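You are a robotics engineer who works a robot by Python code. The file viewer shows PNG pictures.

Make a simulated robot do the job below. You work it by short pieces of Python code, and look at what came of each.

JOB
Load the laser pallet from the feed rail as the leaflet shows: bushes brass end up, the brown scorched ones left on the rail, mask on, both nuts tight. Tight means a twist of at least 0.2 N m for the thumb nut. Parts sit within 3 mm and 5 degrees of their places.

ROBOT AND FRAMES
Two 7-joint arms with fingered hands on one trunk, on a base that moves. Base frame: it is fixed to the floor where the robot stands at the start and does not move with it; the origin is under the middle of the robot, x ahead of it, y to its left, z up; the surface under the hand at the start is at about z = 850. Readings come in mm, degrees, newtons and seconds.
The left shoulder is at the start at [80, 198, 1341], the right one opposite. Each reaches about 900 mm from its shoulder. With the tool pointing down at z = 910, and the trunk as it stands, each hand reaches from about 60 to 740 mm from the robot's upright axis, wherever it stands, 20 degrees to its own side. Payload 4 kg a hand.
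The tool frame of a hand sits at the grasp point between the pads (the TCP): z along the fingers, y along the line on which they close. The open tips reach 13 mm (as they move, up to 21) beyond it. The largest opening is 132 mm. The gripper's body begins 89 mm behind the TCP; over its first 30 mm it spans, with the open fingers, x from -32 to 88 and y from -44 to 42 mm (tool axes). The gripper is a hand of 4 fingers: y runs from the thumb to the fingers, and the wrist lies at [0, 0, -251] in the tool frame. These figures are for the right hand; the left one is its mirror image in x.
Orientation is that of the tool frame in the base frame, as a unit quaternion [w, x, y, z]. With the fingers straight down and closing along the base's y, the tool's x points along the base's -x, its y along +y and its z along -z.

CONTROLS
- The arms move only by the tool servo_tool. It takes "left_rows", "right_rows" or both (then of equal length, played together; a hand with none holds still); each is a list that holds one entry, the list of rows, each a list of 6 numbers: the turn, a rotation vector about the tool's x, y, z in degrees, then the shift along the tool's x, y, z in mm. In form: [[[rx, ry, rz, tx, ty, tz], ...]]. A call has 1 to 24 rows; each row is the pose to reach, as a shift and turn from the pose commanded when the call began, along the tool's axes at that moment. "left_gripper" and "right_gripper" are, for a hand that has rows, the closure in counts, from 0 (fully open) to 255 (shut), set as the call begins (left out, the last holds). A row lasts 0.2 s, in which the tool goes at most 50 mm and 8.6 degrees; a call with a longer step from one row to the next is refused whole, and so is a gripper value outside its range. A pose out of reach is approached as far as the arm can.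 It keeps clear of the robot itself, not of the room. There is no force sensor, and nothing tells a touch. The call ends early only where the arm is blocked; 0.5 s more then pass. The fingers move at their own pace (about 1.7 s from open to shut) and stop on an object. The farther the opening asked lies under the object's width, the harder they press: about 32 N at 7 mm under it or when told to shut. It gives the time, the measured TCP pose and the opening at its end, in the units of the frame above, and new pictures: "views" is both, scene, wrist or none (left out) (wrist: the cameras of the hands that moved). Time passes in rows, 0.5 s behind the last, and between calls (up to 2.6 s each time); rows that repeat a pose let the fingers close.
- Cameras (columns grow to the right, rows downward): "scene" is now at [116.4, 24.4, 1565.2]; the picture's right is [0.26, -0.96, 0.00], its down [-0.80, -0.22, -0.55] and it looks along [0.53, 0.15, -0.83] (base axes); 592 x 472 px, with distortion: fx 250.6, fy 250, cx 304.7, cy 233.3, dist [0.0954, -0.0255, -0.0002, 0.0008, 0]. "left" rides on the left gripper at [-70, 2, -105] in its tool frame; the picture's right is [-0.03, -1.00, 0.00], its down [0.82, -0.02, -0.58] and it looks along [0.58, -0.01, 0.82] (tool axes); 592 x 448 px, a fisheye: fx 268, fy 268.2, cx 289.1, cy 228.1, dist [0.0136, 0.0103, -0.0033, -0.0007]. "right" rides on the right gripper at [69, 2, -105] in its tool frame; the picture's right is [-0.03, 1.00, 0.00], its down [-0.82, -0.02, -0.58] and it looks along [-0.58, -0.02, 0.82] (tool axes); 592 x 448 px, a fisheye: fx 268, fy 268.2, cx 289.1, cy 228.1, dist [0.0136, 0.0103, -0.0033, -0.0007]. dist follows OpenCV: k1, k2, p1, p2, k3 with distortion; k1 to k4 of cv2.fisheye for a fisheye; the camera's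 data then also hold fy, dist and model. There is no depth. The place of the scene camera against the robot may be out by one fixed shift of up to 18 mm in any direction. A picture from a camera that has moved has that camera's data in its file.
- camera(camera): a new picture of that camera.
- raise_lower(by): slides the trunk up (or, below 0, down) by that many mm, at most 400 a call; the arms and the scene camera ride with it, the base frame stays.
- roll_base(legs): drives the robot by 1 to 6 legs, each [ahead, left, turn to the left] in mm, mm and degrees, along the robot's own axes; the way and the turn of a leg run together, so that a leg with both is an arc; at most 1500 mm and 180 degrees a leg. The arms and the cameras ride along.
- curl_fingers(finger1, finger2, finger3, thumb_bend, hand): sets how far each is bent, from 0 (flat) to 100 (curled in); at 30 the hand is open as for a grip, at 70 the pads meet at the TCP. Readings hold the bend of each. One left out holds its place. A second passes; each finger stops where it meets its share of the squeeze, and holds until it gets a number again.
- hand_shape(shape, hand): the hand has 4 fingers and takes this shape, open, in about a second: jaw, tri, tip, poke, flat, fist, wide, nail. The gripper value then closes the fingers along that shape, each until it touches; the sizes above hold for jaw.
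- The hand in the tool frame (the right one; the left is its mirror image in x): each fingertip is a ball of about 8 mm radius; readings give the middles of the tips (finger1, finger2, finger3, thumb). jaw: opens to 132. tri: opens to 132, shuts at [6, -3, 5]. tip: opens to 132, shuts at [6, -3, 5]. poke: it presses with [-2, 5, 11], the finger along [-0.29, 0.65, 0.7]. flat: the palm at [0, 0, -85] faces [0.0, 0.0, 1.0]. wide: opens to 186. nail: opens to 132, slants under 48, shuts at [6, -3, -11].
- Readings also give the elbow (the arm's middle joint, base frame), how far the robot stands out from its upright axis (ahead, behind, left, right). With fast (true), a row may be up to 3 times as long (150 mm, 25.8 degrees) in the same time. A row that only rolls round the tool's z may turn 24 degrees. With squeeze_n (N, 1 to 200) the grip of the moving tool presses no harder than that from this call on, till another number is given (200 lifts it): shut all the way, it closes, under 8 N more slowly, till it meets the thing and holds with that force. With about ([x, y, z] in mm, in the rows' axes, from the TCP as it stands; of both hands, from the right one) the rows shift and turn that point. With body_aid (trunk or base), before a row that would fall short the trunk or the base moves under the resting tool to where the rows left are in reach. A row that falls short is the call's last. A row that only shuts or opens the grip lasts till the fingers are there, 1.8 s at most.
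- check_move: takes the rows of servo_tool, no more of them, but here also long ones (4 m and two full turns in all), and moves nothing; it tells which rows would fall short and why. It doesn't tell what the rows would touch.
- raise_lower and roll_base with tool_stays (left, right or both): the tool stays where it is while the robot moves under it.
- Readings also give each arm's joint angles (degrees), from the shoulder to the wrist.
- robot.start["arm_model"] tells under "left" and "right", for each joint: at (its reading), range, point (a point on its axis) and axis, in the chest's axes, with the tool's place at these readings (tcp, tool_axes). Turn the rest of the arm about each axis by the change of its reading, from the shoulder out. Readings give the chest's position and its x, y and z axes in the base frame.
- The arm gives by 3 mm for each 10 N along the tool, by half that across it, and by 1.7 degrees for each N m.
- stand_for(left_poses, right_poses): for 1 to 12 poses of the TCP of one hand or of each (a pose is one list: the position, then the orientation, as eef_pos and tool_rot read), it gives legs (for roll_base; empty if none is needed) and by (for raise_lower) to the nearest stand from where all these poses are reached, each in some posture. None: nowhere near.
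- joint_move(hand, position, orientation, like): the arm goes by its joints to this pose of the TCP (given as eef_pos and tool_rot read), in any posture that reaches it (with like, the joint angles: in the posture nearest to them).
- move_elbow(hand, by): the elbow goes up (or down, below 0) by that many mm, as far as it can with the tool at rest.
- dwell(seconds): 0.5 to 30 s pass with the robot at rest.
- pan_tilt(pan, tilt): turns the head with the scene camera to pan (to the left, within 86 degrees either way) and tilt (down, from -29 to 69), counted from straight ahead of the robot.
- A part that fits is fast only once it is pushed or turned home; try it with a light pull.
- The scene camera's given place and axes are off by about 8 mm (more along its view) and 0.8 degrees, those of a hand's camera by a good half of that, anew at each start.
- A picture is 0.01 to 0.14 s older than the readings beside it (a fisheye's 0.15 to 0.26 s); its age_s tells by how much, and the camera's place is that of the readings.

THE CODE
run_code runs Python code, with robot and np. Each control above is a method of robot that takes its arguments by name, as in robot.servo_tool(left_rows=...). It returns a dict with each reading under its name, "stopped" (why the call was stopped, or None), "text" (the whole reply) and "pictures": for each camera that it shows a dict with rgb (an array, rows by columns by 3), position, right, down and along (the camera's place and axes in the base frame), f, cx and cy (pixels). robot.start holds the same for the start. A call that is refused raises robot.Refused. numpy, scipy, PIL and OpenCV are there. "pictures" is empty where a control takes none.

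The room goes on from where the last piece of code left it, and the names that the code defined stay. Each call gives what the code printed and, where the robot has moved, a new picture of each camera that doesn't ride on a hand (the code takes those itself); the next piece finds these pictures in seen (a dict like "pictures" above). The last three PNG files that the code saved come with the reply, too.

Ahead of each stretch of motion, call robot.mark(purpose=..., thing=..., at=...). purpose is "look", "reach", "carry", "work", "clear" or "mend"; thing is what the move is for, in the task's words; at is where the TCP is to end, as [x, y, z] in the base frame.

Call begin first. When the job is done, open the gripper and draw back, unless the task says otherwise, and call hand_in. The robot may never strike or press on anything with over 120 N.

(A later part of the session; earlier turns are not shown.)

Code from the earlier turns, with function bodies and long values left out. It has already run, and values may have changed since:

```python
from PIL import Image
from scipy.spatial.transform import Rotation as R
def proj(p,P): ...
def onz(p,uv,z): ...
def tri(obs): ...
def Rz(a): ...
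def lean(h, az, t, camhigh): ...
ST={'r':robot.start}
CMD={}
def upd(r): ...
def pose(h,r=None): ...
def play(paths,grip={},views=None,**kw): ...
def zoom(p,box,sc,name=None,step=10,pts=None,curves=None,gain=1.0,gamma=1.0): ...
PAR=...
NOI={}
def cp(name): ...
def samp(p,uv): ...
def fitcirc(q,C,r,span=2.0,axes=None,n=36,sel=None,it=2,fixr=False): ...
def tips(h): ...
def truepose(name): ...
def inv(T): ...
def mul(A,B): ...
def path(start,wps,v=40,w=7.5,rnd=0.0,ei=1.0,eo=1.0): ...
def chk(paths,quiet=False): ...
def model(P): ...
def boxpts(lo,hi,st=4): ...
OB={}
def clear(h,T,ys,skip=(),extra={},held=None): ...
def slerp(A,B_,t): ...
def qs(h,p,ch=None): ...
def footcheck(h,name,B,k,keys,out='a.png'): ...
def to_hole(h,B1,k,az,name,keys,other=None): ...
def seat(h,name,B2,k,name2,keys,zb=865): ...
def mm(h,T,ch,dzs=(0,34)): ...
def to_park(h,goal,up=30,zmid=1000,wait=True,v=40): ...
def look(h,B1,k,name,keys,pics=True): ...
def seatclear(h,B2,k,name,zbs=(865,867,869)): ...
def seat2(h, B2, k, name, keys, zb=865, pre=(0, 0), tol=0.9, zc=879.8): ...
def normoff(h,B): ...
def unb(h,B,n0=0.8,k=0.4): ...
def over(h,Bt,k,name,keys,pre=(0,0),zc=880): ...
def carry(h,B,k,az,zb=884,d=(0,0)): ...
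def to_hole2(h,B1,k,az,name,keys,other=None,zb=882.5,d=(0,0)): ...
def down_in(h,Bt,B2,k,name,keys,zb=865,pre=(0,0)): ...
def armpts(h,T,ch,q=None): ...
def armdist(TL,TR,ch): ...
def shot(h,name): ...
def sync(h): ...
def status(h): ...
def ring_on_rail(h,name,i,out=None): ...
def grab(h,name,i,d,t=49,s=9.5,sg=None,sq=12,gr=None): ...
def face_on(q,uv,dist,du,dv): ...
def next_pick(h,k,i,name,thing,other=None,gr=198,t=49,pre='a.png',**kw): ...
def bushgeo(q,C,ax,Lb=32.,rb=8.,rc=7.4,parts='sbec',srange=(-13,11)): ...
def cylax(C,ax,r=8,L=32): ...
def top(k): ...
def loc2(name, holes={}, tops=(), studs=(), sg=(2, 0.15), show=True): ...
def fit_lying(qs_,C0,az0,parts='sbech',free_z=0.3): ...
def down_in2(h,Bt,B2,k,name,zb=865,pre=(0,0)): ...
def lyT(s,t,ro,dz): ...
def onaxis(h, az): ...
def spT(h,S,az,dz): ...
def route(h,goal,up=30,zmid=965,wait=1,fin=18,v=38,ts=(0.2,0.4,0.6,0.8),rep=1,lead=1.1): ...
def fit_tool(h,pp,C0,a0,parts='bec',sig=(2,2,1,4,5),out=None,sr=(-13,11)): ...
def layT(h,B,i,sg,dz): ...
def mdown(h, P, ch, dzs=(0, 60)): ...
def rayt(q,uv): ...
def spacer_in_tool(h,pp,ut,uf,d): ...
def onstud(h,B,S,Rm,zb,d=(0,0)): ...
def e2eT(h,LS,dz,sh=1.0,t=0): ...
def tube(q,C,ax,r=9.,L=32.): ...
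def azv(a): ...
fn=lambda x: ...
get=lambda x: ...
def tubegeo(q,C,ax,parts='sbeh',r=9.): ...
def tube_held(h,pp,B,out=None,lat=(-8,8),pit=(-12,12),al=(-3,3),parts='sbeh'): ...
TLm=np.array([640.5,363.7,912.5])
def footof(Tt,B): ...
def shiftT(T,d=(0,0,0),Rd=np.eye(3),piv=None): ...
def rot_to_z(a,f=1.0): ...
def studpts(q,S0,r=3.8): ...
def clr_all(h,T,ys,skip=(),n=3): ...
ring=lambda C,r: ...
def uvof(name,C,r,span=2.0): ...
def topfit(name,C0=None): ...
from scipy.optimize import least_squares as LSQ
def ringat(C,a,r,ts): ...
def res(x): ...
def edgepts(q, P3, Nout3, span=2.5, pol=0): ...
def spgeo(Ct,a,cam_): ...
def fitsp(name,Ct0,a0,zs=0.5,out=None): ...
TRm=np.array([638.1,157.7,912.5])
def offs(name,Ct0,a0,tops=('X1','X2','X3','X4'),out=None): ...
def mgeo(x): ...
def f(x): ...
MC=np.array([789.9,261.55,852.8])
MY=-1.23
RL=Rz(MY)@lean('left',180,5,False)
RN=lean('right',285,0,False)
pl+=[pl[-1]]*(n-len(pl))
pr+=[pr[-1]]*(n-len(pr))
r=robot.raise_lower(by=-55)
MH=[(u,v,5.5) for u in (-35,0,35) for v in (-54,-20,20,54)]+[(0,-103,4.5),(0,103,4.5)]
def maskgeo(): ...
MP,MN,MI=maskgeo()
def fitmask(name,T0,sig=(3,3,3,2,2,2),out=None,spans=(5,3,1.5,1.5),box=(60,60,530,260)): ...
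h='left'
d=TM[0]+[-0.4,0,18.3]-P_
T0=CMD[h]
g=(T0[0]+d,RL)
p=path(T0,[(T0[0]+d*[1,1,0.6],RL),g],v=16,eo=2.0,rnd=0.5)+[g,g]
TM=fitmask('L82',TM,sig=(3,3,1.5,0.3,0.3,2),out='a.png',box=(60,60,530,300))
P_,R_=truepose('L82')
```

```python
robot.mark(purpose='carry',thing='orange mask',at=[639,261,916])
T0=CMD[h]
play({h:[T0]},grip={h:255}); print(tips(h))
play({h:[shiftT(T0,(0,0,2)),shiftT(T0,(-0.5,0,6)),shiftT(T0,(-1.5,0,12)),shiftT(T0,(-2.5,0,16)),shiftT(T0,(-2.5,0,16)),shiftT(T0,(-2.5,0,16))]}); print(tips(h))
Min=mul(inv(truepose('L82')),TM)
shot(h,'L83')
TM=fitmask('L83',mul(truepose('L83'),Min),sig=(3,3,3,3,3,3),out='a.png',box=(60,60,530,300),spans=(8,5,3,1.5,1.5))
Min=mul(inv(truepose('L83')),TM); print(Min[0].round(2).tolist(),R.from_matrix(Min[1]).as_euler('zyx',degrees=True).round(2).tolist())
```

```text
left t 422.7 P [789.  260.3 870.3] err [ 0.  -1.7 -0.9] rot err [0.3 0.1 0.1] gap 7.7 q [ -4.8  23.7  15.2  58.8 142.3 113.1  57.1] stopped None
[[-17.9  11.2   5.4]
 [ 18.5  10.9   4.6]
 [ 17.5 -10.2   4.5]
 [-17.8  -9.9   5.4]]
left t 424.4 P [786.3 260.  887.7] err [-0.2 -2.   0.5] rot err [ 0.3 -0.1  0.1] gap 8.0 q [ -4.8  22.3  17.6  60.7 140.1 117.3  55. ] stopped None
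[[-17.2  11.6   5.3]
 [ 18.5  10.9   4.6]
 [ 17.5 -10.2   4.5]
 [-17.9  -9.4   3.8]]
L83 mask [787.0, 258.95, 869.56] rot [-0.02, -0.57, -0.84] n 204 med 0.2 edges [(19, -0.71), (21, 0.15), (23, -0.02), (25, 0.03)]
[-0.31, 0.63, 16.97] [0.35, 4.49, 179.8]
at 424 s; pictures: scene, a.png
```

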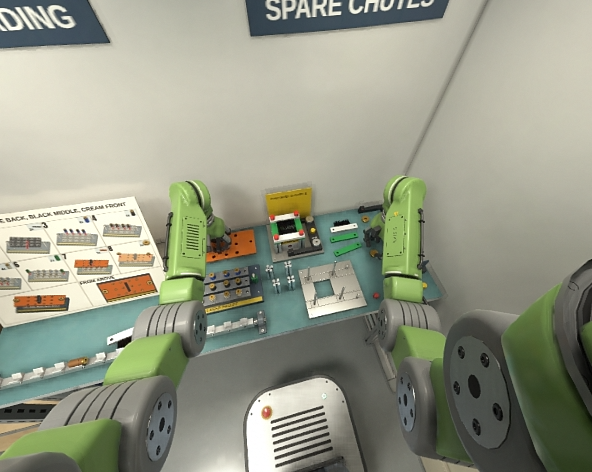

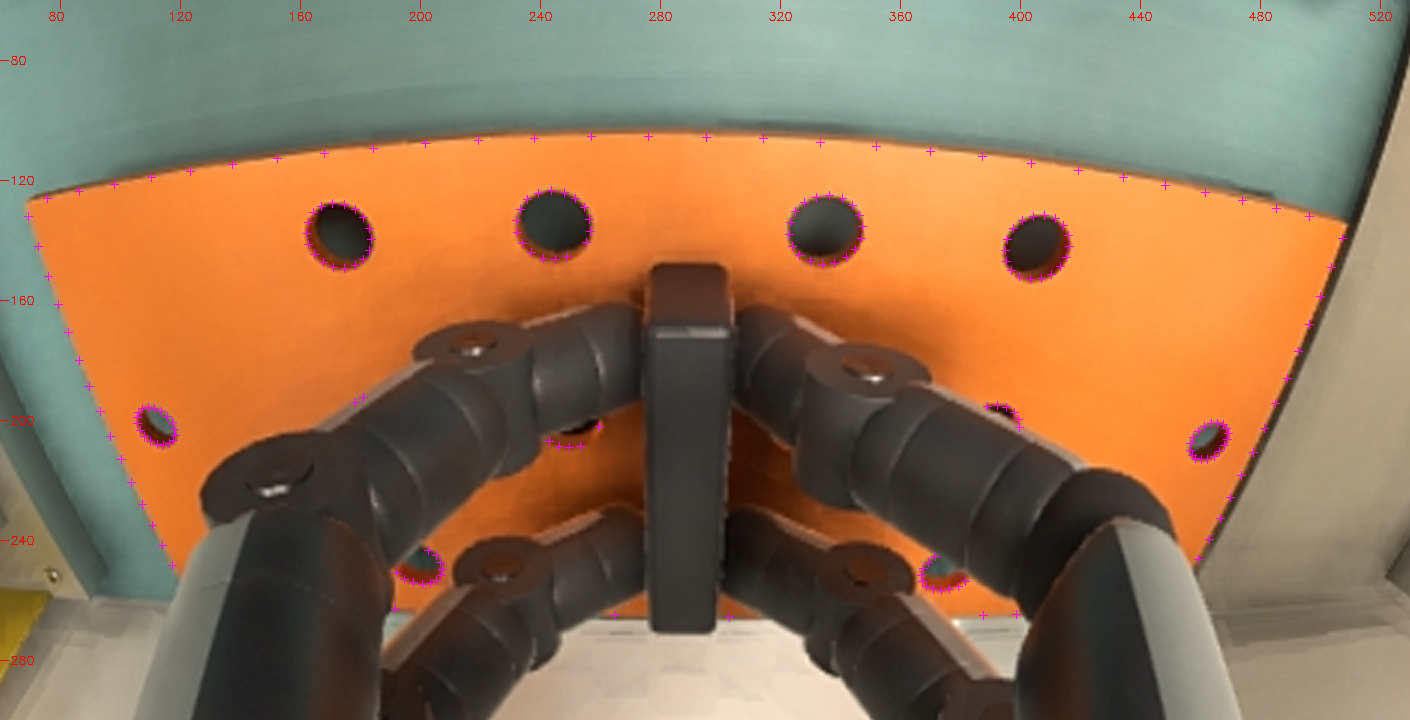

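```python
print(list(model(PAR).keys()))
def toolfor(Tm): return mul(Tm,inv(Min))
SC=0.5*(TLm+np.array([638.4,158.5,912.5])); SYAW=-0.5
T0=CMD[h]
G1=toolfor((np.array([697.,SC[1],925]),Rz(SYAW)))
p=path(T0,[(T0[0]+[-6,0,35],slerp(T0[1],G1[1],0.4)),(np.array([755.,G1[0][1],G1[0][2]]),G1[1]),G1],v=26,rnd=1.0,ei=1.0,eo=2.0)+[G1,G1]
for T in p:
    Tm=mul(T,Min); print(Tm[0].round(0),end=' ')
print(OB['leaflet'].min(0)); chk({h:p})
play({h:p})
shot(h,'L84'); q=cp('L84')
Image.fromarray(q['rgb']).resize((1184,896),Image.BICUBIC).save('a.png')
```

```text
['A0', 'A1', 'A2', 'A3', 'A4', 'A5', 'B0', 'B1', 'B2', 'B3', 'B4', 'B5', 'C0', 'C1', 'C2', 'C3', 'C4', 'C5', 'pRF', 'pRM', 'pRB', 'tR', 'pLF', 'pLM', 'pLB', 'tL', 'hF0', 'hF1', 'hF2', 'hF3', 'hF4', 'hF5', 'hM0', 'hM1', 'hM2', 'hM3', 'hM4', 'hM5', 'hB0', 'hB1', 'hB2', 'hB3', 'hB4', 'hB5', 'X0', 'X1', 'X2', 'X3', 'X4', 'X5', 'Y0', 'Y1', 'Y2', 'Y3', 'Y4', 'Y5', 'Z0', 'Z1', 'Z2', 'Z3', 'Z4', 'Z5']
[786. 261. 883.] [776. 261. 904.] [760. 261. 918.] [737. 261. 924.] [713. 261. 925.] [699. 261. 925.] [697. 261. 925.] [697. 261. 925.] [697. 261. 925.] [667.5 395.  849. ]
9 rows: every row is in reach
left t 426.3 P [696.2 260.  944.1] err [ 0.2 -1.7  2.2] rot err [ 0.1 -0.2 -0.3] gap 8.0 q [ -6.   -0.9  37.   79.1 123.  143.   39.1] stopped None
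at 426 s; pictures: scene, a.png
```

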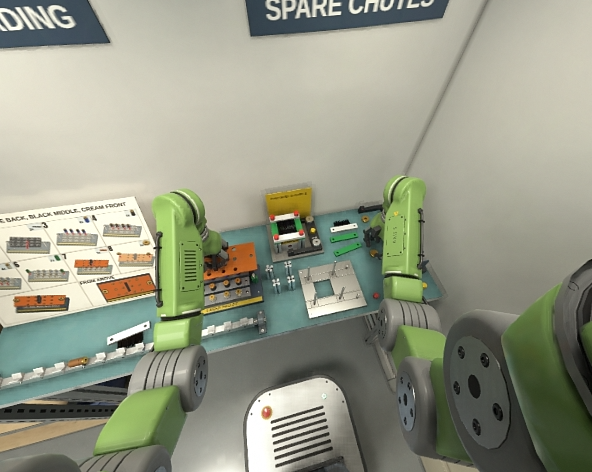

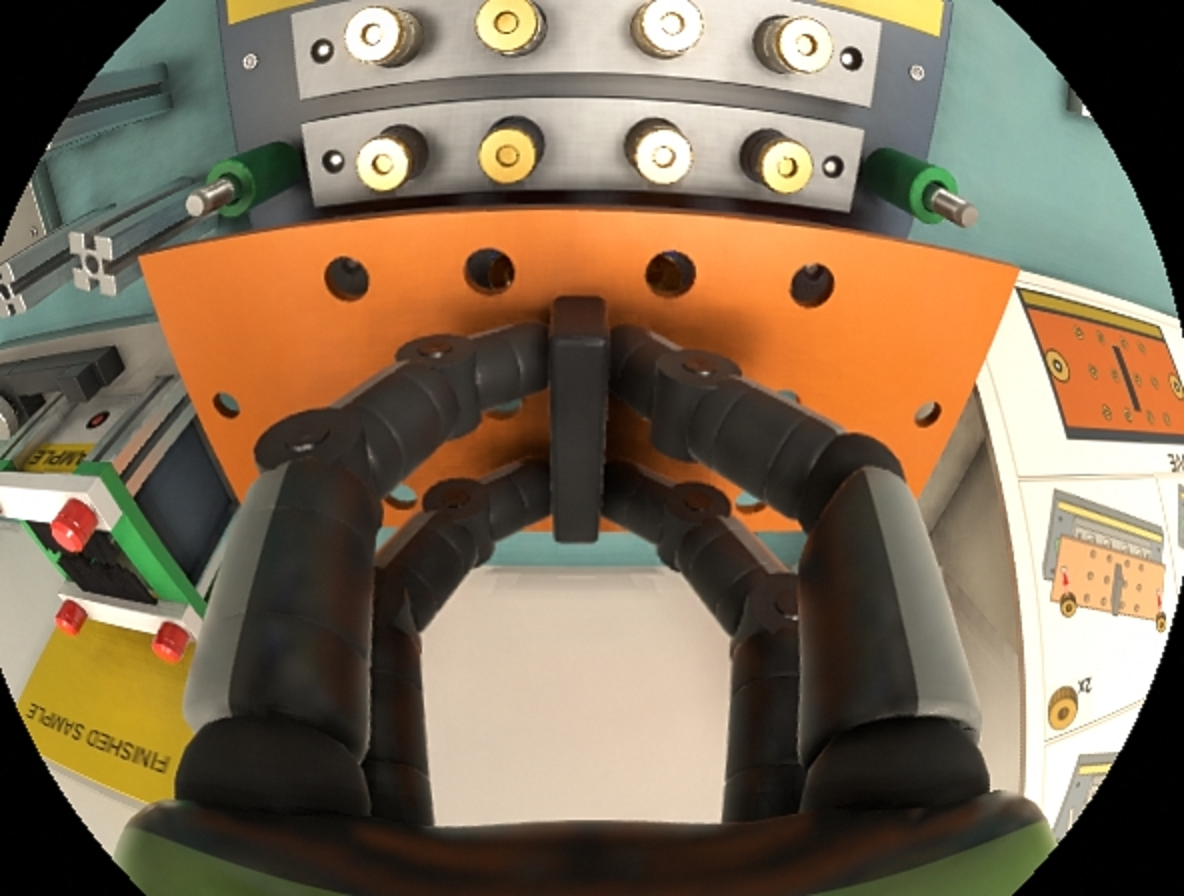

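```python
Tt=loc2('L84',tops=('Y1','Y2','Y3','Y4','Z1','Z2','Z3','Z4'))
q=cp('L84')
TM=fitmask('L84',mul(Tt,Min),sig=(3,3,3,3,3,3),spans=(3,1.5,1.5)); Min2=mul(inv(Tt),TM); print(Min2[0].round(2).tolist(),R.from_matrix(Min2[1]).as_euler('zyx',degrees=True).round(2).tolist())
cR=fitcirc(q,TRm,3.0,span=1.2,fixr=True); cL=fitcirc(q,TLm,3.0,span=1.2,fixr=True); print(cR,cL)
M_=model(PAR); print({k:M_[k].round(1).tolist() for k in ('pRF','pLF','pRM','pLM','pRB','pLB','tR','tL','Z0','Z5','hF0','hF5')})
zoom(q,(85,75,135,115),14,'t.png',pts=np.vstack([proj(q,ring(cR[0],3)),proj(q,ring([cR[0][0],cR[0][1],894.8],9))]),gamma=0.8); A_=np.array(Image.open('t.png'))
zoom(q,(448,78,498,118),14,'t.png',pts=np.vstack([proj(q,ring(cL[0],3)),proj(q,ring([cL[0][0],cL[0][1],894.8],9))]),gamma=0.8); B_=np.array(Image.open('t.png'))
Image.fromarray(np.hstack([A_,B_])).save('t.png')
print(onz(q,(125,30.7),862.8),onz(q,(458.5,36),862.8))
```

```text
[('tY1', [-0.1, 0.5], 0.16), ('tY2', [0.0, 0.2], 0.13), ('tY3', [0.0, 1.2], 0.26), ('tY4', [-0.9, 1.1], 0.3), ('tZ1', [-0.5, -0.3], 0.18), ('tZ2', [0.4, -0.4], 0.12), ('tZ3', [0.1, 0.1], 0.2), ('tZ4', [0.7, 0.5], 0.35)]
loc L84 [-0.83, -0.74, 0.33, -0.01, -0.0, 0.0] rms 0.64
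L84 mask [695.71, 259.77, 926.92] rot [0.33, -0.18, -0.49] n 193 med 0.28 edges [(19, -0.67), (21, -0.39), (23, 0.06), (25, 0.02)]
[-0.31, 0.59, 16.92] [0.6, 4.57, -179.97]
(array([638.6, 157.5, 912.5]), 3.0, 0.062056660559176344) (array([640.7, 363.1, 912.5]), 3.0, 0.16720481988080993)
{'pRF': [603.8, 185.7, 874.3], 'pLF': [604.9, 337.6, 874.3], 'pRM': [638.7, 185.4, 874.3], 'pLM': [639.8, 337.4, 874.3], 'pRB': [673.7, 185.2, 874.3], 'pLB': [674.8, 337.1, 874.3], 'tR': [638.5, 158.5, 912.6], 'tL': [640.0, 364.3, 912.6], 'Z0': [603.9, 186.2, 877.0], 'Z5': [604.7, 338.2, 877.0], 'hF0': [603.8, 185.7, 877.0], 'hF5': [604.9, 337.6, 877.0]}
[[600.5 153.2 862.8]] [[601.8 371.5 862.8]]
at 426 s; pictures: t.png
```

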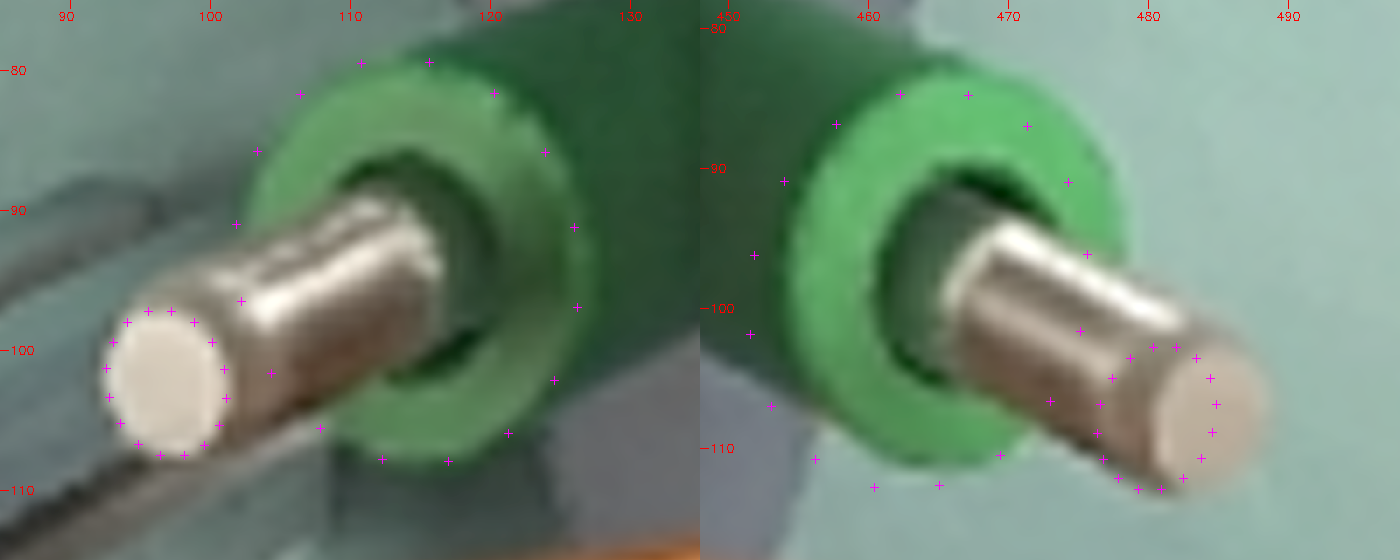

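```python
cL=fitcirc(q,onz(q,(484.6,108.2),912.5)[0],3.0,span=0.8,fixr=True); print(cL)
uL=proj(q,cL[0][None])[0]; uR=proj(q,cR[0][None])[0]; print(uL,uR)
for z in (912.5,913,913.5,914,914.5):
    a=onz(q,uL,z)[0]; b=onz(q,uR,z)[0]; print(z,a.round(2).tolist(),b.round(2).tolist(),np.linalg.norm(a-b).round(2),(0.5*(a+b)).round(2).tolist(),np.degrees(np.arctan2(-(a-b)[0],(a-b)[1])).round(2))
SCR=[fitcirc(q,onz(q,u,862.8)[0],2.9,span=1.0) for u in ((125,30.7),(458.5,36))]; print(SCR)
for k in ('Z0','Z5','Y0','Y5'): print(k,M_[k].round(2).tolist(),fitcirc(q,M_[k],3.5,span=1.2))
```

```text
(array([640.3, 365.8, 912.5]), 3.0, 0.048289276477150284)
[484.5 108.1] [ 96.8 102.4]
912.5 [640.27, 365.84, 912.5] [638.63, 157.55, 912.5] 208.3 [639.45, 261.69, 912.5] -0.45
913 [640.19, 365.42, 913.0] [638.55, 157.95, 913.0] 207.48 [639.37, 261.69, 913.0] -0.45
913.5 [640.1, 365.0, 913.5] [638.47, 158.35, 913.5] 206.65 [639.28, 261.68, 913.5] -0.45
914 [640.02, 364.58, 914.0] [638.39, 158.76, 914.0] 205.83 [639.2, 261.67, 914.0] -0.45
914.5 [639.93, 364.15, 914.5] [638.31, 159.16, 914.5] 205.0 [639.12, 261.66, 914.5] -0.45
[(array([600.1, 152.9, 862.8]), 2.613105224760749, 0.06877846092046705), (array([601.7, 371.2, 862.8]), 2.6324156096811695, 0.08423257297844391)]
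Z0 [603.95, 186.22, 876.96] (array([604. , 186.1, 877. ]), 3.786994922933457, 0.05783386758166302)
Z5 [604.7, 338.16, 876.96] (array([604.3, 338.9, 877. ]), 3.6740180661929305, 0.07708677178746065)
Y0 [638.9, 184.87, 876.96] (array([638.8, 185.2, 877. ]), 3.750144144354216, 0.08052574644139458)
Y5 [640.27, 336.8, 876.96] (array([640.3, 337.2, 877. ]), 2.534265873846453, 0.12689087568664723)
at 426 s; pictures: none, as the robot has not moved
```

```python
SC=np.array([639.25,261.67,913.8]); SYAW=-0.45
TLm=SC+Rz(SYAW)@np.array([0,103,0.]); TRm=SC-Rz(SYAW)@np.array([0,103,0.])
LM=[(SCR[0][0],2.62),(SCR[1][0],2.62)]+[(fitcirc(q,M_[k],3.7,span=1.2)[0],3.72) for k in ('Z0','Z5')]
def locLM(name,LM,sg=(2,0.15)):
    q=cp(name); obs=[]
    for C,r in LM:
        c=fitcirc(q,C,r,span=2.0,fixr=True,it=3); c=fitcirc(q,c[0],r,span=1.0,fixr=True); obs.append((C,proj(q,c[0][None])[0],c[2]))
    def f(x):
        NOI[name]=x; q=cp(name); return np.r_[np.concatenate([(proj(q,C[None])[0]-u)/0.3 for C,u,_ in obs]),x[:3]/sg[0],x[3:]/sg[1]]
    s=LSQ(f,np.zeros(6),loss='soft_l1',f_scale=1.5); NOI[name]=s.x
    print('locLM',name,s.x.round(2).tolist(),(s.fun[:-6]*0.3).round(1).tolist(),[round(o[2],2) for o in obs])
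    return truepose(name)
Min=Min2
def movemask(Tm_now,Tm_goal,T0):
    Rd=Tm_goal[1]@Tm_now[1].T
    return shiftT(T0,Tm_goal[0]-Tm_now[0],Rd,T0[0]+T0[1]@Min[0])
T0=CMD[h]
g=movemask(TM,(np.array([SC[0],SC[1],921.8]),Rz(SYAW)),T0); print(g[0]-T0[0])
p=path(T0,[(g[0]+[10,0,2.5],g[1]),g],v=20,eo=2.0,rnd=0.5)+[g,g]
play({h:p})
shot(h,'L85'); Tt=locLM('L85',LM)
TM=fitmask('L85',mul(Tt,Min),sig=(3,3,3,3,3,3),spans=(3,1.5,1.5))
print('holes minus studs',(TM[0]+TM[1]@[0,103,0]-TLm).round(2).tolist(),(TM[0]+TM[1]@[0,-103,0]-TRm).round(2).tolist())
q=cp('L85'); Image.fromarray(q['rgb']).resize((1184,896),Image.BICUBIC).save('a.png')
```

```text
[-56.4   2.   -5.1]
left t 428.5 P [640.6 261.8 935.2] err [ 1.  -1.9 -1.6] rot err [-0.1 -0.3 -0.4] gap 8.1 q [ -6.4 -12.7  40.7  88.6 121.  146.1  37.2] stopped None
locLM L85 [-1.99, -0.55, 2.02, -0.05, -0.06, 0.04] [0.1, 0.9, -0.4, 1.1, -0.2, -0.4, 0.5, -1.2] [0.1, 0.1, 0.39, 0.27]
L85 mask [638.92, 261.14, 921.18] rot [-0.09, 0.09, -0.33] n 184 med 0.23 edges [(19, -0.64), (21, -0.39), (23, 0.03), (25, 0.2)]
holes minus studs [-0.55, -0.53, 7.22] [-0.1, -0.53, 7.54]
at 429 s; pictures: scene, a.png
```

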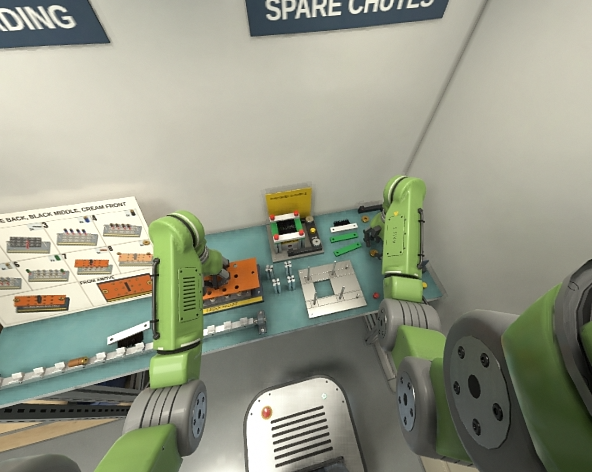

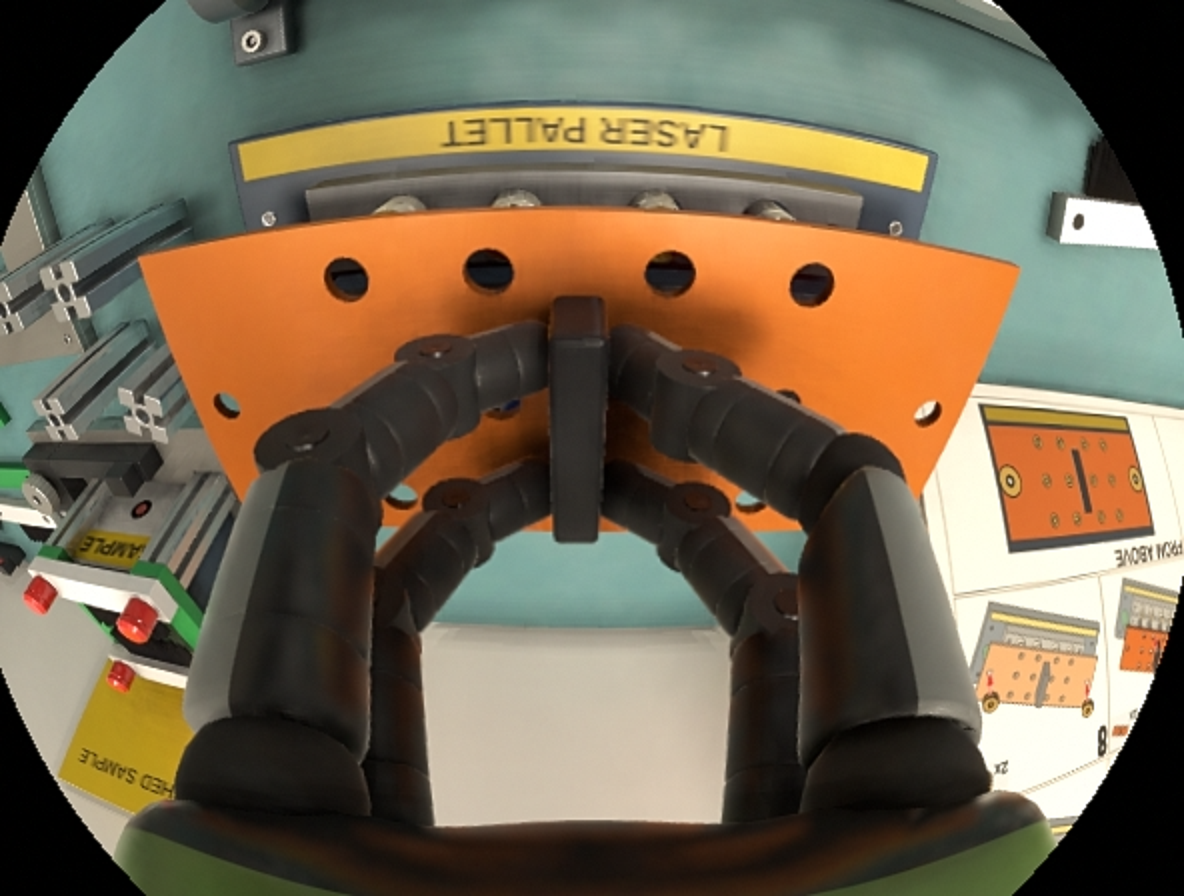

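```python
Tt=locLM('L85',LM[:2]); q=cp('L85')
TM=fitmask('L85',mul(Tt,Min),sig=(3,3,3,3,3,3),spans=(3,1.5,1.5))
print('holes minus studs',(TM[0]+TM[1]@[0,103,0]-TLm).round(2).tolist(),(TM[0]+TM[1]@[0,-103,0]-TRm).round(2).tolist())
ims=[]
for box,C,r in (((122,98,146,122),LM[0][0],2.62),((436,102,460,126),LM[1][0],2.62),((102,190,126,214),TRm,3),((452,195,476,219),TLm,3)):
    zoom(q,box,16,'t.png',pts=proj(q,ring(C,r)),gamma=0.8); ims.append(np.array(Image.open('t.png')))
Image.fromarray(np.hstack(ims)).save('t.png')
```

```text
locLM L85 [-1.11, -0.75, 1.9, -0.01, 0.01, -0.01] [-0.0, -0.0, 0.0, 0.0] [0.1, 0.1]
L85 mask [639.78, 260.95, 921.06] rot [-0.05, 0.17, -0.38] n 184 med 0.23 edges [(19, -0.64), (21, -0.39), (23, 0.03), (25, 0.2)]
holes minus studs [0.4, -0.71, 7.17] [0.66, -0.72, 7.35]
at 429 s; pictures: t.png
```

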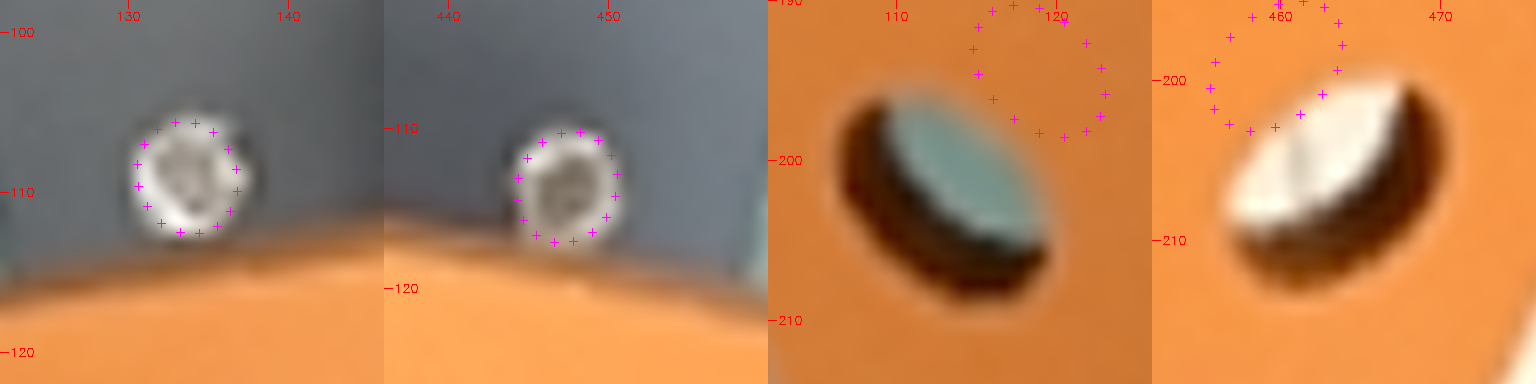

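```python
T0=CMD[h]; d=np.array([-0.5,0.7,0])
play({h:[shiftT(T0,d+[0,0,-z]) for z in (0.8,3,6.5,10.5,10.5)]})
shot(h,'L86'); Tt=locLM('L86',LM[:2]); q=cp('L86')
TM=fitmask('L86',mul(Tt,Min),sig=(3,3,3,3,3,3),spans=(5,3,1.5,1.5)); Mi=mul(inv(Tt),TM); print(Mi[0].round(2).tolist(),R.from_matrix(Mi[1]).as_euler('zyx',degrees=True).round(2).tolist())
def ends(q,out='t.png'):
    ims=[]
    for box in ((85,180,135,230),(443,185,493,235)):
        zoom(q,box,12,out,gamma=0.8); ims.append(np.array(Image.open(out)))
    Image.fromarray(np.hstack(ims)).save(out)
ends(q); print(tips(h))
```

```text
left t 429.7 P [638.4 263.5 926.2] err [-0.7 -0.9 -0.1] rot err [-0.1 -0.3 -0.4] gap 8.1 q [ -6.3 -12.5  38.2  89.5 123.2 143.4  39.3] stopped None
locLM L86 [-0.61, -0.14, 1.78, 0.0, 0.01, -0.02] [-0.0, -0.0, 0.0, 0.0] [0.2, 0.2]
L86 mask [638.42, 262.88, 910.98] rot [-0.0, 0.13, -0.37] n 178 med 0.31 edges [(19, -0.64), (21, -0.48), (23, 0.04), (25, 0.02)]
[-0.37, 0.65, 16.86] [0.76, 4.7, -179.82]
[[-17.2  11.6   5.3]
 [ 18.5  10.9   4.6]
 [ 17.5 -10.2   4.5]
 [-17.9  -9.4   3.8]]
at 430 s; pictures: scene, t.png
```

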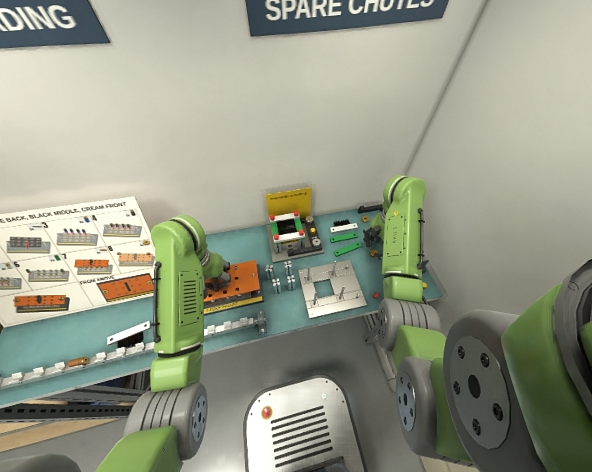

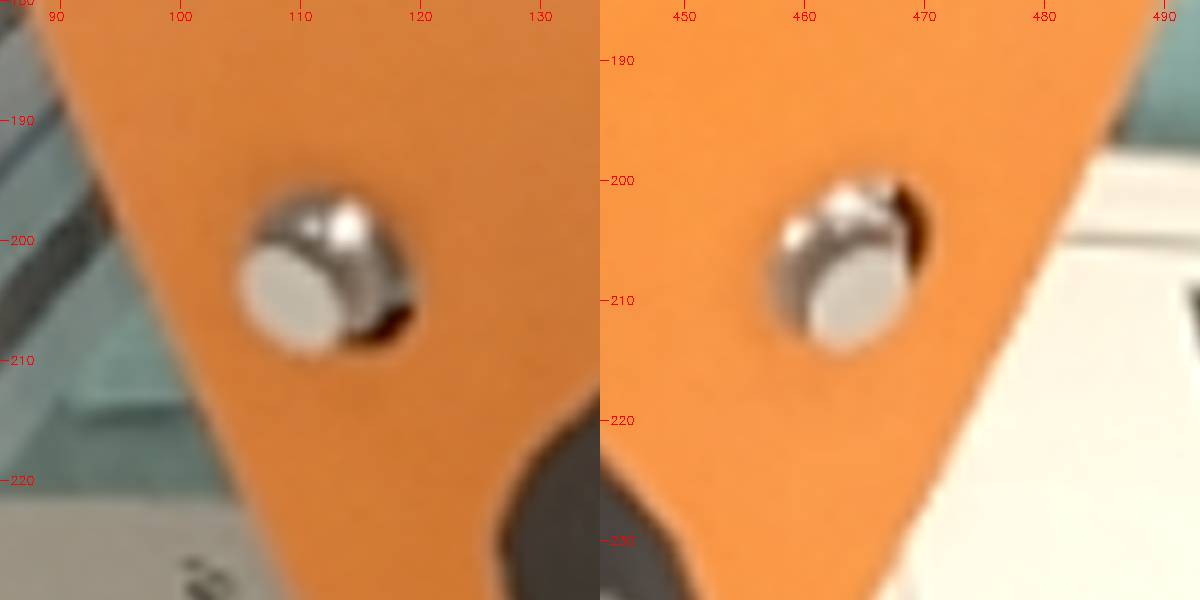

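```python
T0=CMD[h]; d=np.array([0.4,-0.7,0])
play({h:[shiftT(T0,d+[0,0,-z]) for z in (3,7.5,11,12.8,12.8)]})
shot(h,'L87'); Tt=locLM('L87',LM[:2]); q=cp('L87')
TM=fitmask('L87',mul(Tt,Min),sig=(3,3,3,3,3,3),spans=(5,3,1.5,1.5)); Mi=mul(inv(Tt),TM); print(Mi[0].round(2).tolist(),R.from_matrix(Mi[1]).as_euler('zyx',degrees=True).round(2).tolist())
Image.fromarray(q['rgb']).resize((1184,896),Image.BICUBIC).save('a.png'); print(tips(h))
ch=np.array(ST['r']['chest position'],float); print(ch)
for P in ((500,560,985),(480,580,970),(470,600,980),(520,590,975)):
    for az in (120,150,180):
        T=(np.array(P,float),lean('left',az,15,False)); print(P,az,mm('left',T,ch,(0,)),clear('left',T,(23,)*4),armdist(T,(np.array([640,364.5,912]),lean('right',150,0,False)),ch))
```

```text
left t 430.8 P [638.9 262.6 915.7] err [-0.6 -1.1  2.2] rot err [-0.2 -0.6 -0.2] gap 8.0 q [ -6.4 -11.5  35.5  89.9 125.7 140.   41.8] stopped None
locLM L87 [-0.93, 0.45, 0.01, 0.06, 0.0, -0.44] [-0.0, -0.2, -0.0, 0.1] [0.29, 0.26]
L87 mask [638.81, 262.63, 899.17] rot [0.01, -0.06, -0.71] n 170 med 0.34 edges [(19, -0.79), (21, -0.55), (23, 0.07), (25, 0.11)]
[-0.34, 0.63, 16.56] [0.74, 4.83, -179.8]
[[-17.2  11.6   5.3]
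 [ 18.5  10.9   4.6]
 [ 17.5 -10.2   4.5]
 [-17.9  -9.4   3.8]]
[ 177.   110.3 1380.6]
(500, 560, 985) 120 10 (99, None, None) 240
(500, 560, 985) 150 16 (99, None, None) 240
(500, 560, 985) 180 24 (99, None, None) 240
(480, 580, 970) 120 13 (86.2, 'rail', 'th2') 242
(480, 580, 970) 150 18 (99, None, None) 239
(480, 580, 970) 180 22 (99, None, None) 242
(470, 600, 980) 120 11 (99, None, None) 240
(470, 600, 980) 150 16 (99, None, None) 236
(470, 600, 980) 180 22 (99, None, None) 235
(520, 590, 975) 120 16 (89.5, 'rail', 'th2') 250
(520, 590, 975) 150 20 (99, None, None) 248
(520, 590, 975) 180 24 (99, None, None) 250
at 431 s; pictures: scene, a.png
```

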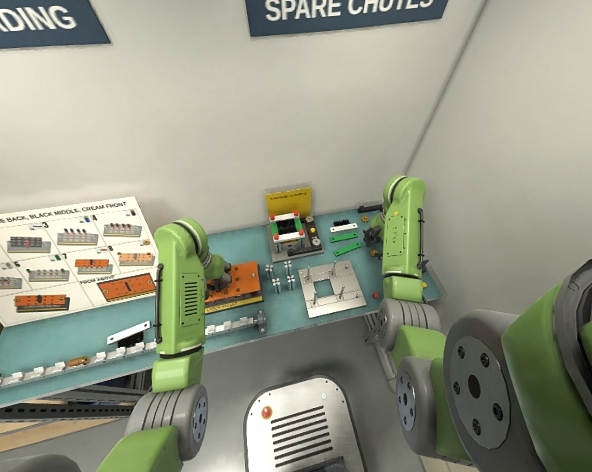

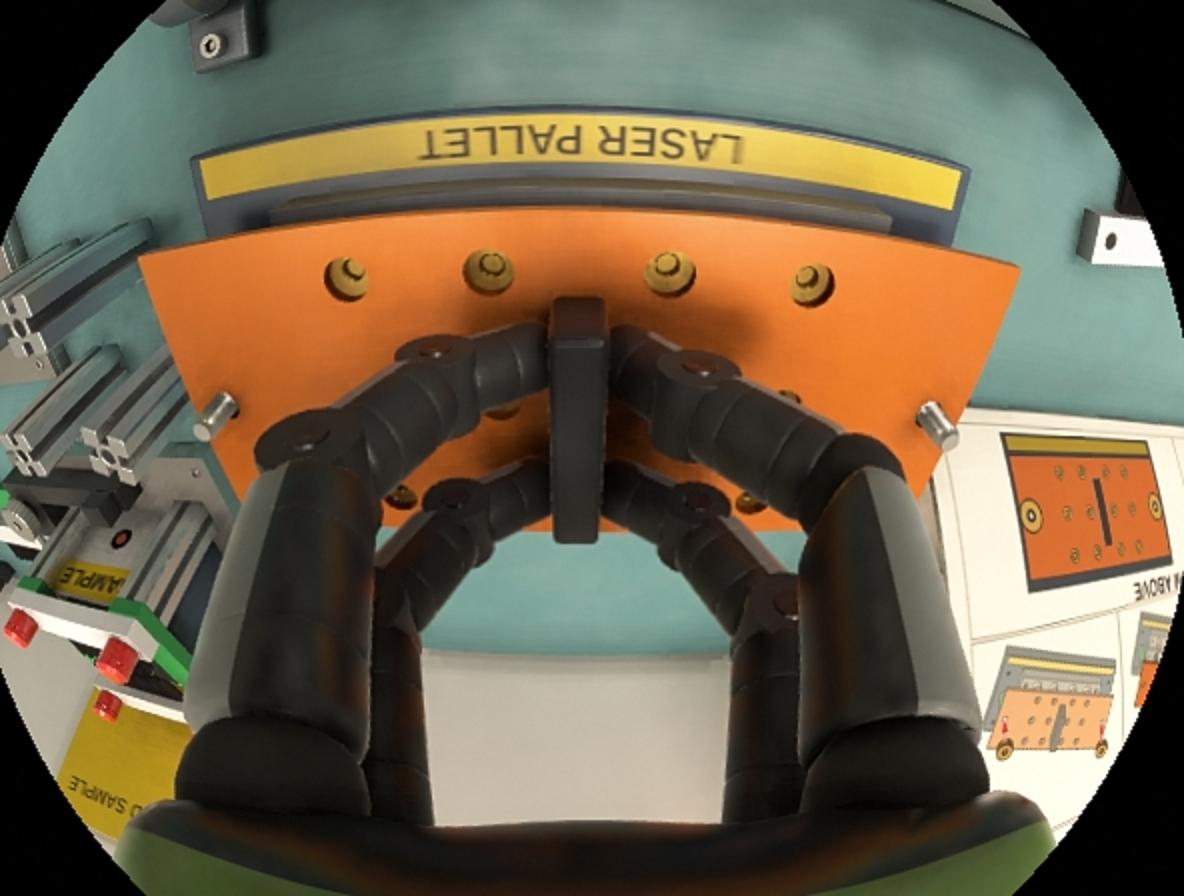

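```python
shot('right','R101'); q=cp('R101'); print(pose('right')[0],CMD['right'][0],q['position'])
C0=onz(q,(288,183.5),859.7)[0]
cO=fitcirc(q,C0,13.8,span=2.0); cH=fitcirc(q,C0,4.3,span=1.5); print(cO,cH)
zoom(q,(255,145,322,212),14,'a.png',gamma=0.6,pts=proj(q,np.vstack([ring(cO[0],cO[1]),ring(cH[0],cH[1]),ring([cO[0][0],cO[0][1],848.7],cO[1])])))
C1=onz(q,(85,114.5),859.7)[0]; cB=fitcirc(q,C1,13.8,span=2.0); cBh=fitcirc(q,C1,4.3,span=1.5); print(cB,cBh)
zoom(q,(60,80,120,140),14,'b.png',gamma=0.6,pts=proj(q,np.vstack([ring(cB[0],cB[1]),ring(cBh[0],cBh[1]),ring([cB[0][0],cB[0][1],848.7],cB[1])])))
for n,uv in (('R80',(149,157.3)),('R81',(80,78))):
    qq=cp(n); c=fitcirc(qq,onz(qq,uv,859.7)[0],4.3,span=1.5); print(n,c, fitcirc(qq,c[0],13.8,span=1.5))
    globals()['u_'+n]=proj(qq,c[0][None])[0]
print(tri([(cp('R80'),u_R80),(cp('R81'),u_R81),(q,proj(q,cH[0][None])[0])]))
```

```text
[ 649.  -247.4  900.4] [ 648.6 -246.5  900.9] [ 667.7 -316.3 1016.3]
(array([ 648.9, -242.8,  859.7]), 13.434886635801925, 0.14059561742421414) (array([ 648.8, -242.7,  859.7]), 4.841349541329981, 0.09868399019968441)
(array([ 796.5, -268.9,  859.7]), 13.657820712711887, 0.18080379944800407) (array([ 796.7, -268.9,  859.7]), 4.564657041009731, 0.23308219667668179)
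R80 (array([ 651.1, -243.6,  859.7]), 4.518520110087998, 0.14337733700427172) (array([ 650.7, -243.6,  859.7]), 13.229847556425279, 0.1773277122391453)
R81 (array([ 650.6, -242.5,  859.7]), 4.707643623683926, 0.12586646657774309) (array([ 650.4, -242.8,  859.7]), 13.497068468602349, 0.22925815652195575)
(array([ 649.2, -244.1,  862.5]), [array([0.2, 0.1]), array([-0.4, -0.2]), array([-0. , -0.2])])
at 431 s; pictures: a.png, b.png
```

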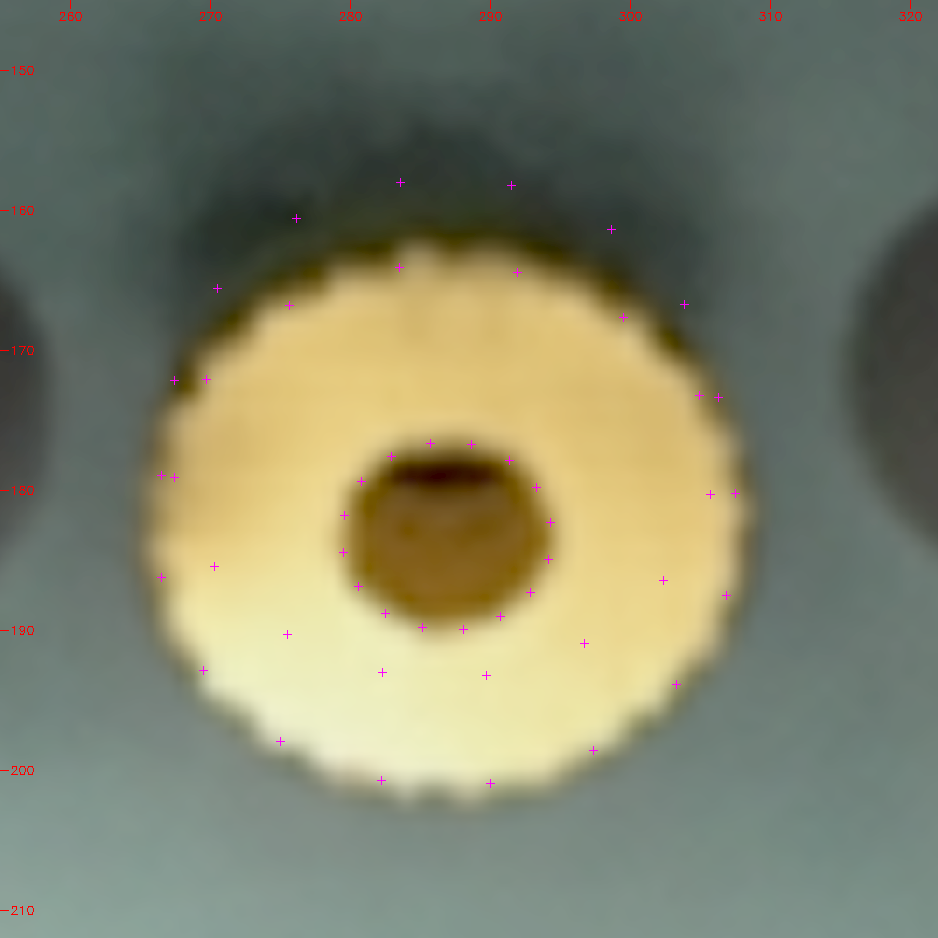

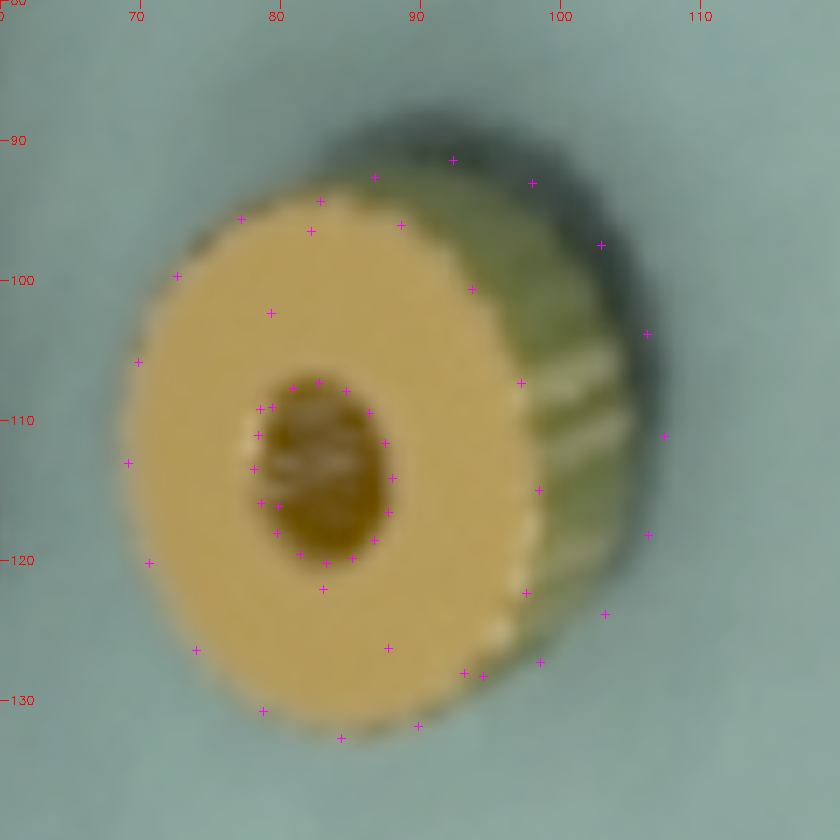

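```python
ims=[]
zoom(cp('R81'),(60,52,112,104),11,'t.png',gamma=0.5); ims.append(np.array(Image.open('t.png')))
zoom(cp('R80'),(64,80,99,115),572/35,'t.png',gamma=0.5); ims.append(np.array(Image.open('t.png').resize((572,572))))
zoom(cp('L76'),(308,347,343,382),572/35,'t.png',gamma=1.0); ims.append(np.array(Image.open('t.png').resize((572,572))))
Image.fromarray(np.hstack(ims)).save('t.png')
qq=cp('R80'); c=fitcirc(qq,onz(qq,(77.5,97.5),860.7)[0],4.5,span=1.5); print(c)
print(tri([(qq,proj(qq,c[0][None])[0]),(q,proj(q,cBh[0][None])[0])]))
# reference: holes of the green bars and table-level features between the same views
for nm,u1,u2 in (('bar1 hole',(110.7,172.3),None),):
    pass
print(tri([(cp('R80'),u_R80),(cp('R81'),u_R81)]),tri([(cp('R80'),u_R80),(q,proj(q,cH[0][None])[0])]),tri([(cp('R81'),u_R81),(q,proj(q,cH[0][None])[0])]))
```

```text
(array([ 796.2, -269.1,  860.7]), 3.9894464320808516, 0.15134842470667428)
(array([ 795.9, -269.2,  860.8]), [array([ 0.1, -0. ]), array([-0.1,  0.1])])
(array([ 649.5, -244. ,  862. ]), [array([0.2, 0.2]), array([-0.2, -0.3])]) (array([ 649.3, -244.3,  863.2]), [array([ 0., -0.]), array([-0.,  0.])]) (array([ 649.2, -243.9,  862. ]), [array([-0.1,  0.1]), array([ 0. , -0.2])])
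at 431 s; pictures: t.png
```

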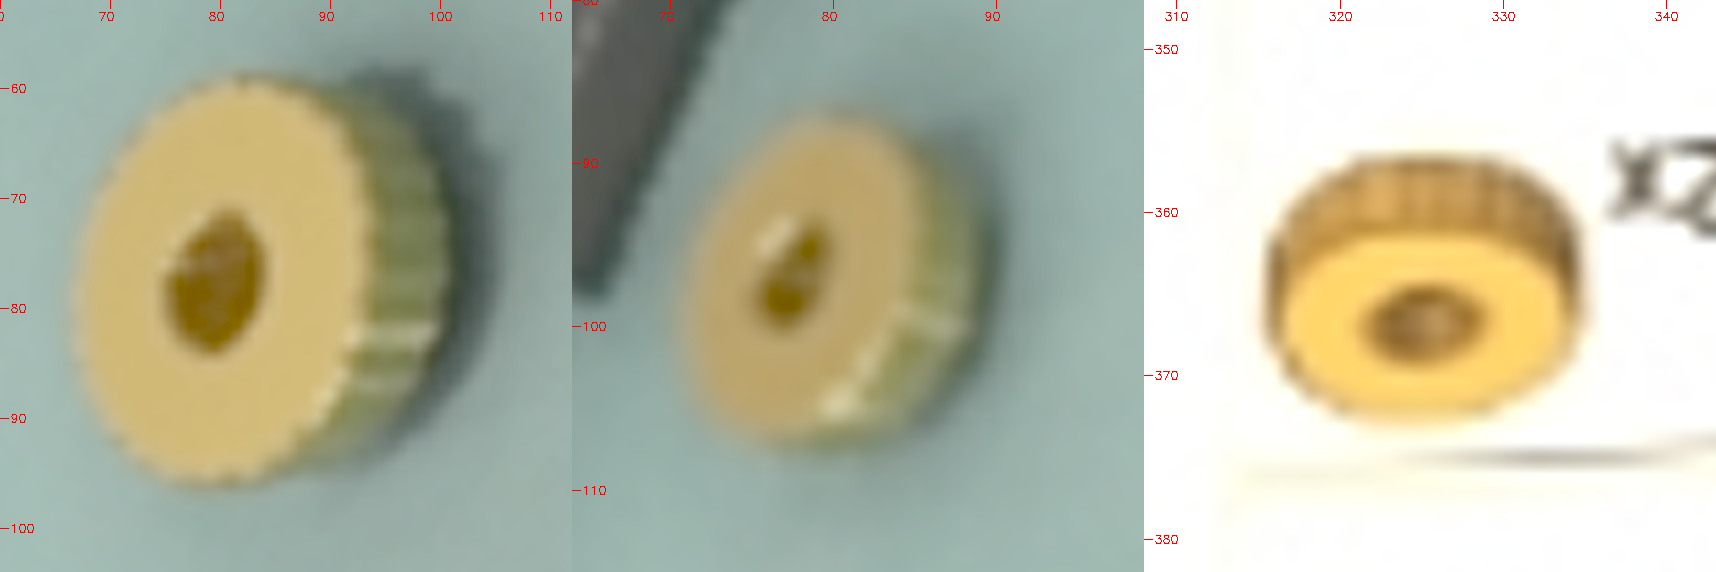

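```python
OB['mask']=np.vstack([boxpts((591,146,895),(688,378,899),3),boxpts((611,256.5,899),(668,267,920),3)])
OB['bars']=np.vstack([boxpts((729,-220,849),(750,-120,854)),boxpts((684,-217,849),(709,-190,854)),boxpts((675,-190,849),(706,-120,854))])
NA=np.array([649.2,-243.9,862.2])
T0=CMD['left']
PK=(np.array([510.,570,980]),lean('left',160,15,False))
pl=[T0,T0]+path(T0,[(T0[0]+[0,0,25],T0[1]),(T0[0]+[-25,35,60],slerp(T0[1],PK[1],0.15)),(np.array([560.,430,990]),slerp(T0[1],PK[1],0.6)),PK],v=42,rnd=1.0,ei=1.2,eo=1.5)
T0=CMD['right']; P_,R_=pose('right')
g=(np.array([NA[0],NA[1],863.6])+0.4*(T0[0]-P_)*[1,1,0],RN)
pr=path(T0,[(np.array([g[0][0],g[0][1],880]),RN),g],v=14,eo=2.0,rnd=0.5)
pr=[T0]*(len(pl)-len(pr)-2)+pr+[g,g]
print([clear('left',T,(20,)*4)[:2] for T in pl]); print(clr_all('right',g,(21,)*4)); chk({'left':pl,'right':pr}); qs('left',pl,ch)
robot.mark(purpose='reach',thing='first brass thumb nut',at=[649,-244,864])
play({'left':pl,'right':pr},grip={'left':205})
h='right'
shot(h,'R102'); q=cp('R102'); P_,R_=pose(h)
cO=fitcirc(q,NA,13.2,span=2.5); cH=fitcirc(q,NA,4.75,span=2.0); print(cO,cH,'in tool',(R_.T@(0.5*(cO[0]+cH[0])-P_)).round(2).tolist()); print(tips(h))
zoom(q,(200,130,380,270),6,'a.png',gamma=0.7,pts=proj(q,np.vstack([ring(cO[0],cO[1]),ring(cH[0],cH[1])])))
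shot('left','L88'); Image.fromarray(cp('L88')['rgb']).resize((1184,896),Image.BICUBIC).save('b.png')
```

```text
[(0.1, 'mask'), (0.1, 'mask'), (3.9, 'mask'), (21.6, 'mask'), (47.7, 'mask'), (96.4, 'leaflet'), (99, None), (99, None), (99, None), (99, None), (99, None), (99, None), (99, None)]
[(1.9, 'table', 'f32'), (9.2, 'brk', 'th1'), (9.2, 'bars', 'f32')]
13 rows: every row is in reach
margins [31, 31, 31, 27, 24, 21, 21, 21, 21, 20, 23, 20, 20] q5 [131, 129, 129, 138, 138] q7 [47, 39, 9, -16, -36]
left t 435.5 P [510.5 570.8 978.7] err [ 0.5  0.8 -1.3] rot err [-0.   0.1 -0.1] gap 26.2 q [ 56.8 -25.9  61.7  81.4 135.5 148.1 -39.7] stopped None
right t 435.5 P [ 649.8 -242.7  864.4] err [0.8 0.8 0.8] rot err [-0.1  0.2  0.4] gap 28.7 q [ 20.8   1.   29.8  71.6 133.9 128.3 -82.7] stopped None
(array([ 649.1, -243.6,  862.2]), 13.237027482756744, 0.18621859389119422) (array([ 649.1, -243.6,  862.2]), 4.826506554453658, 0.08386432389972398) in tool [0.66, 0.87, 2.2]
[[ 18.1  21.    4.6]
 [-18.1  21.3   5. ]
 [-18.1 -20.4   4.4]
 [ 18.  -22.5   5. ]]
at 435 s; pictures: scene, a.png, b.png
```

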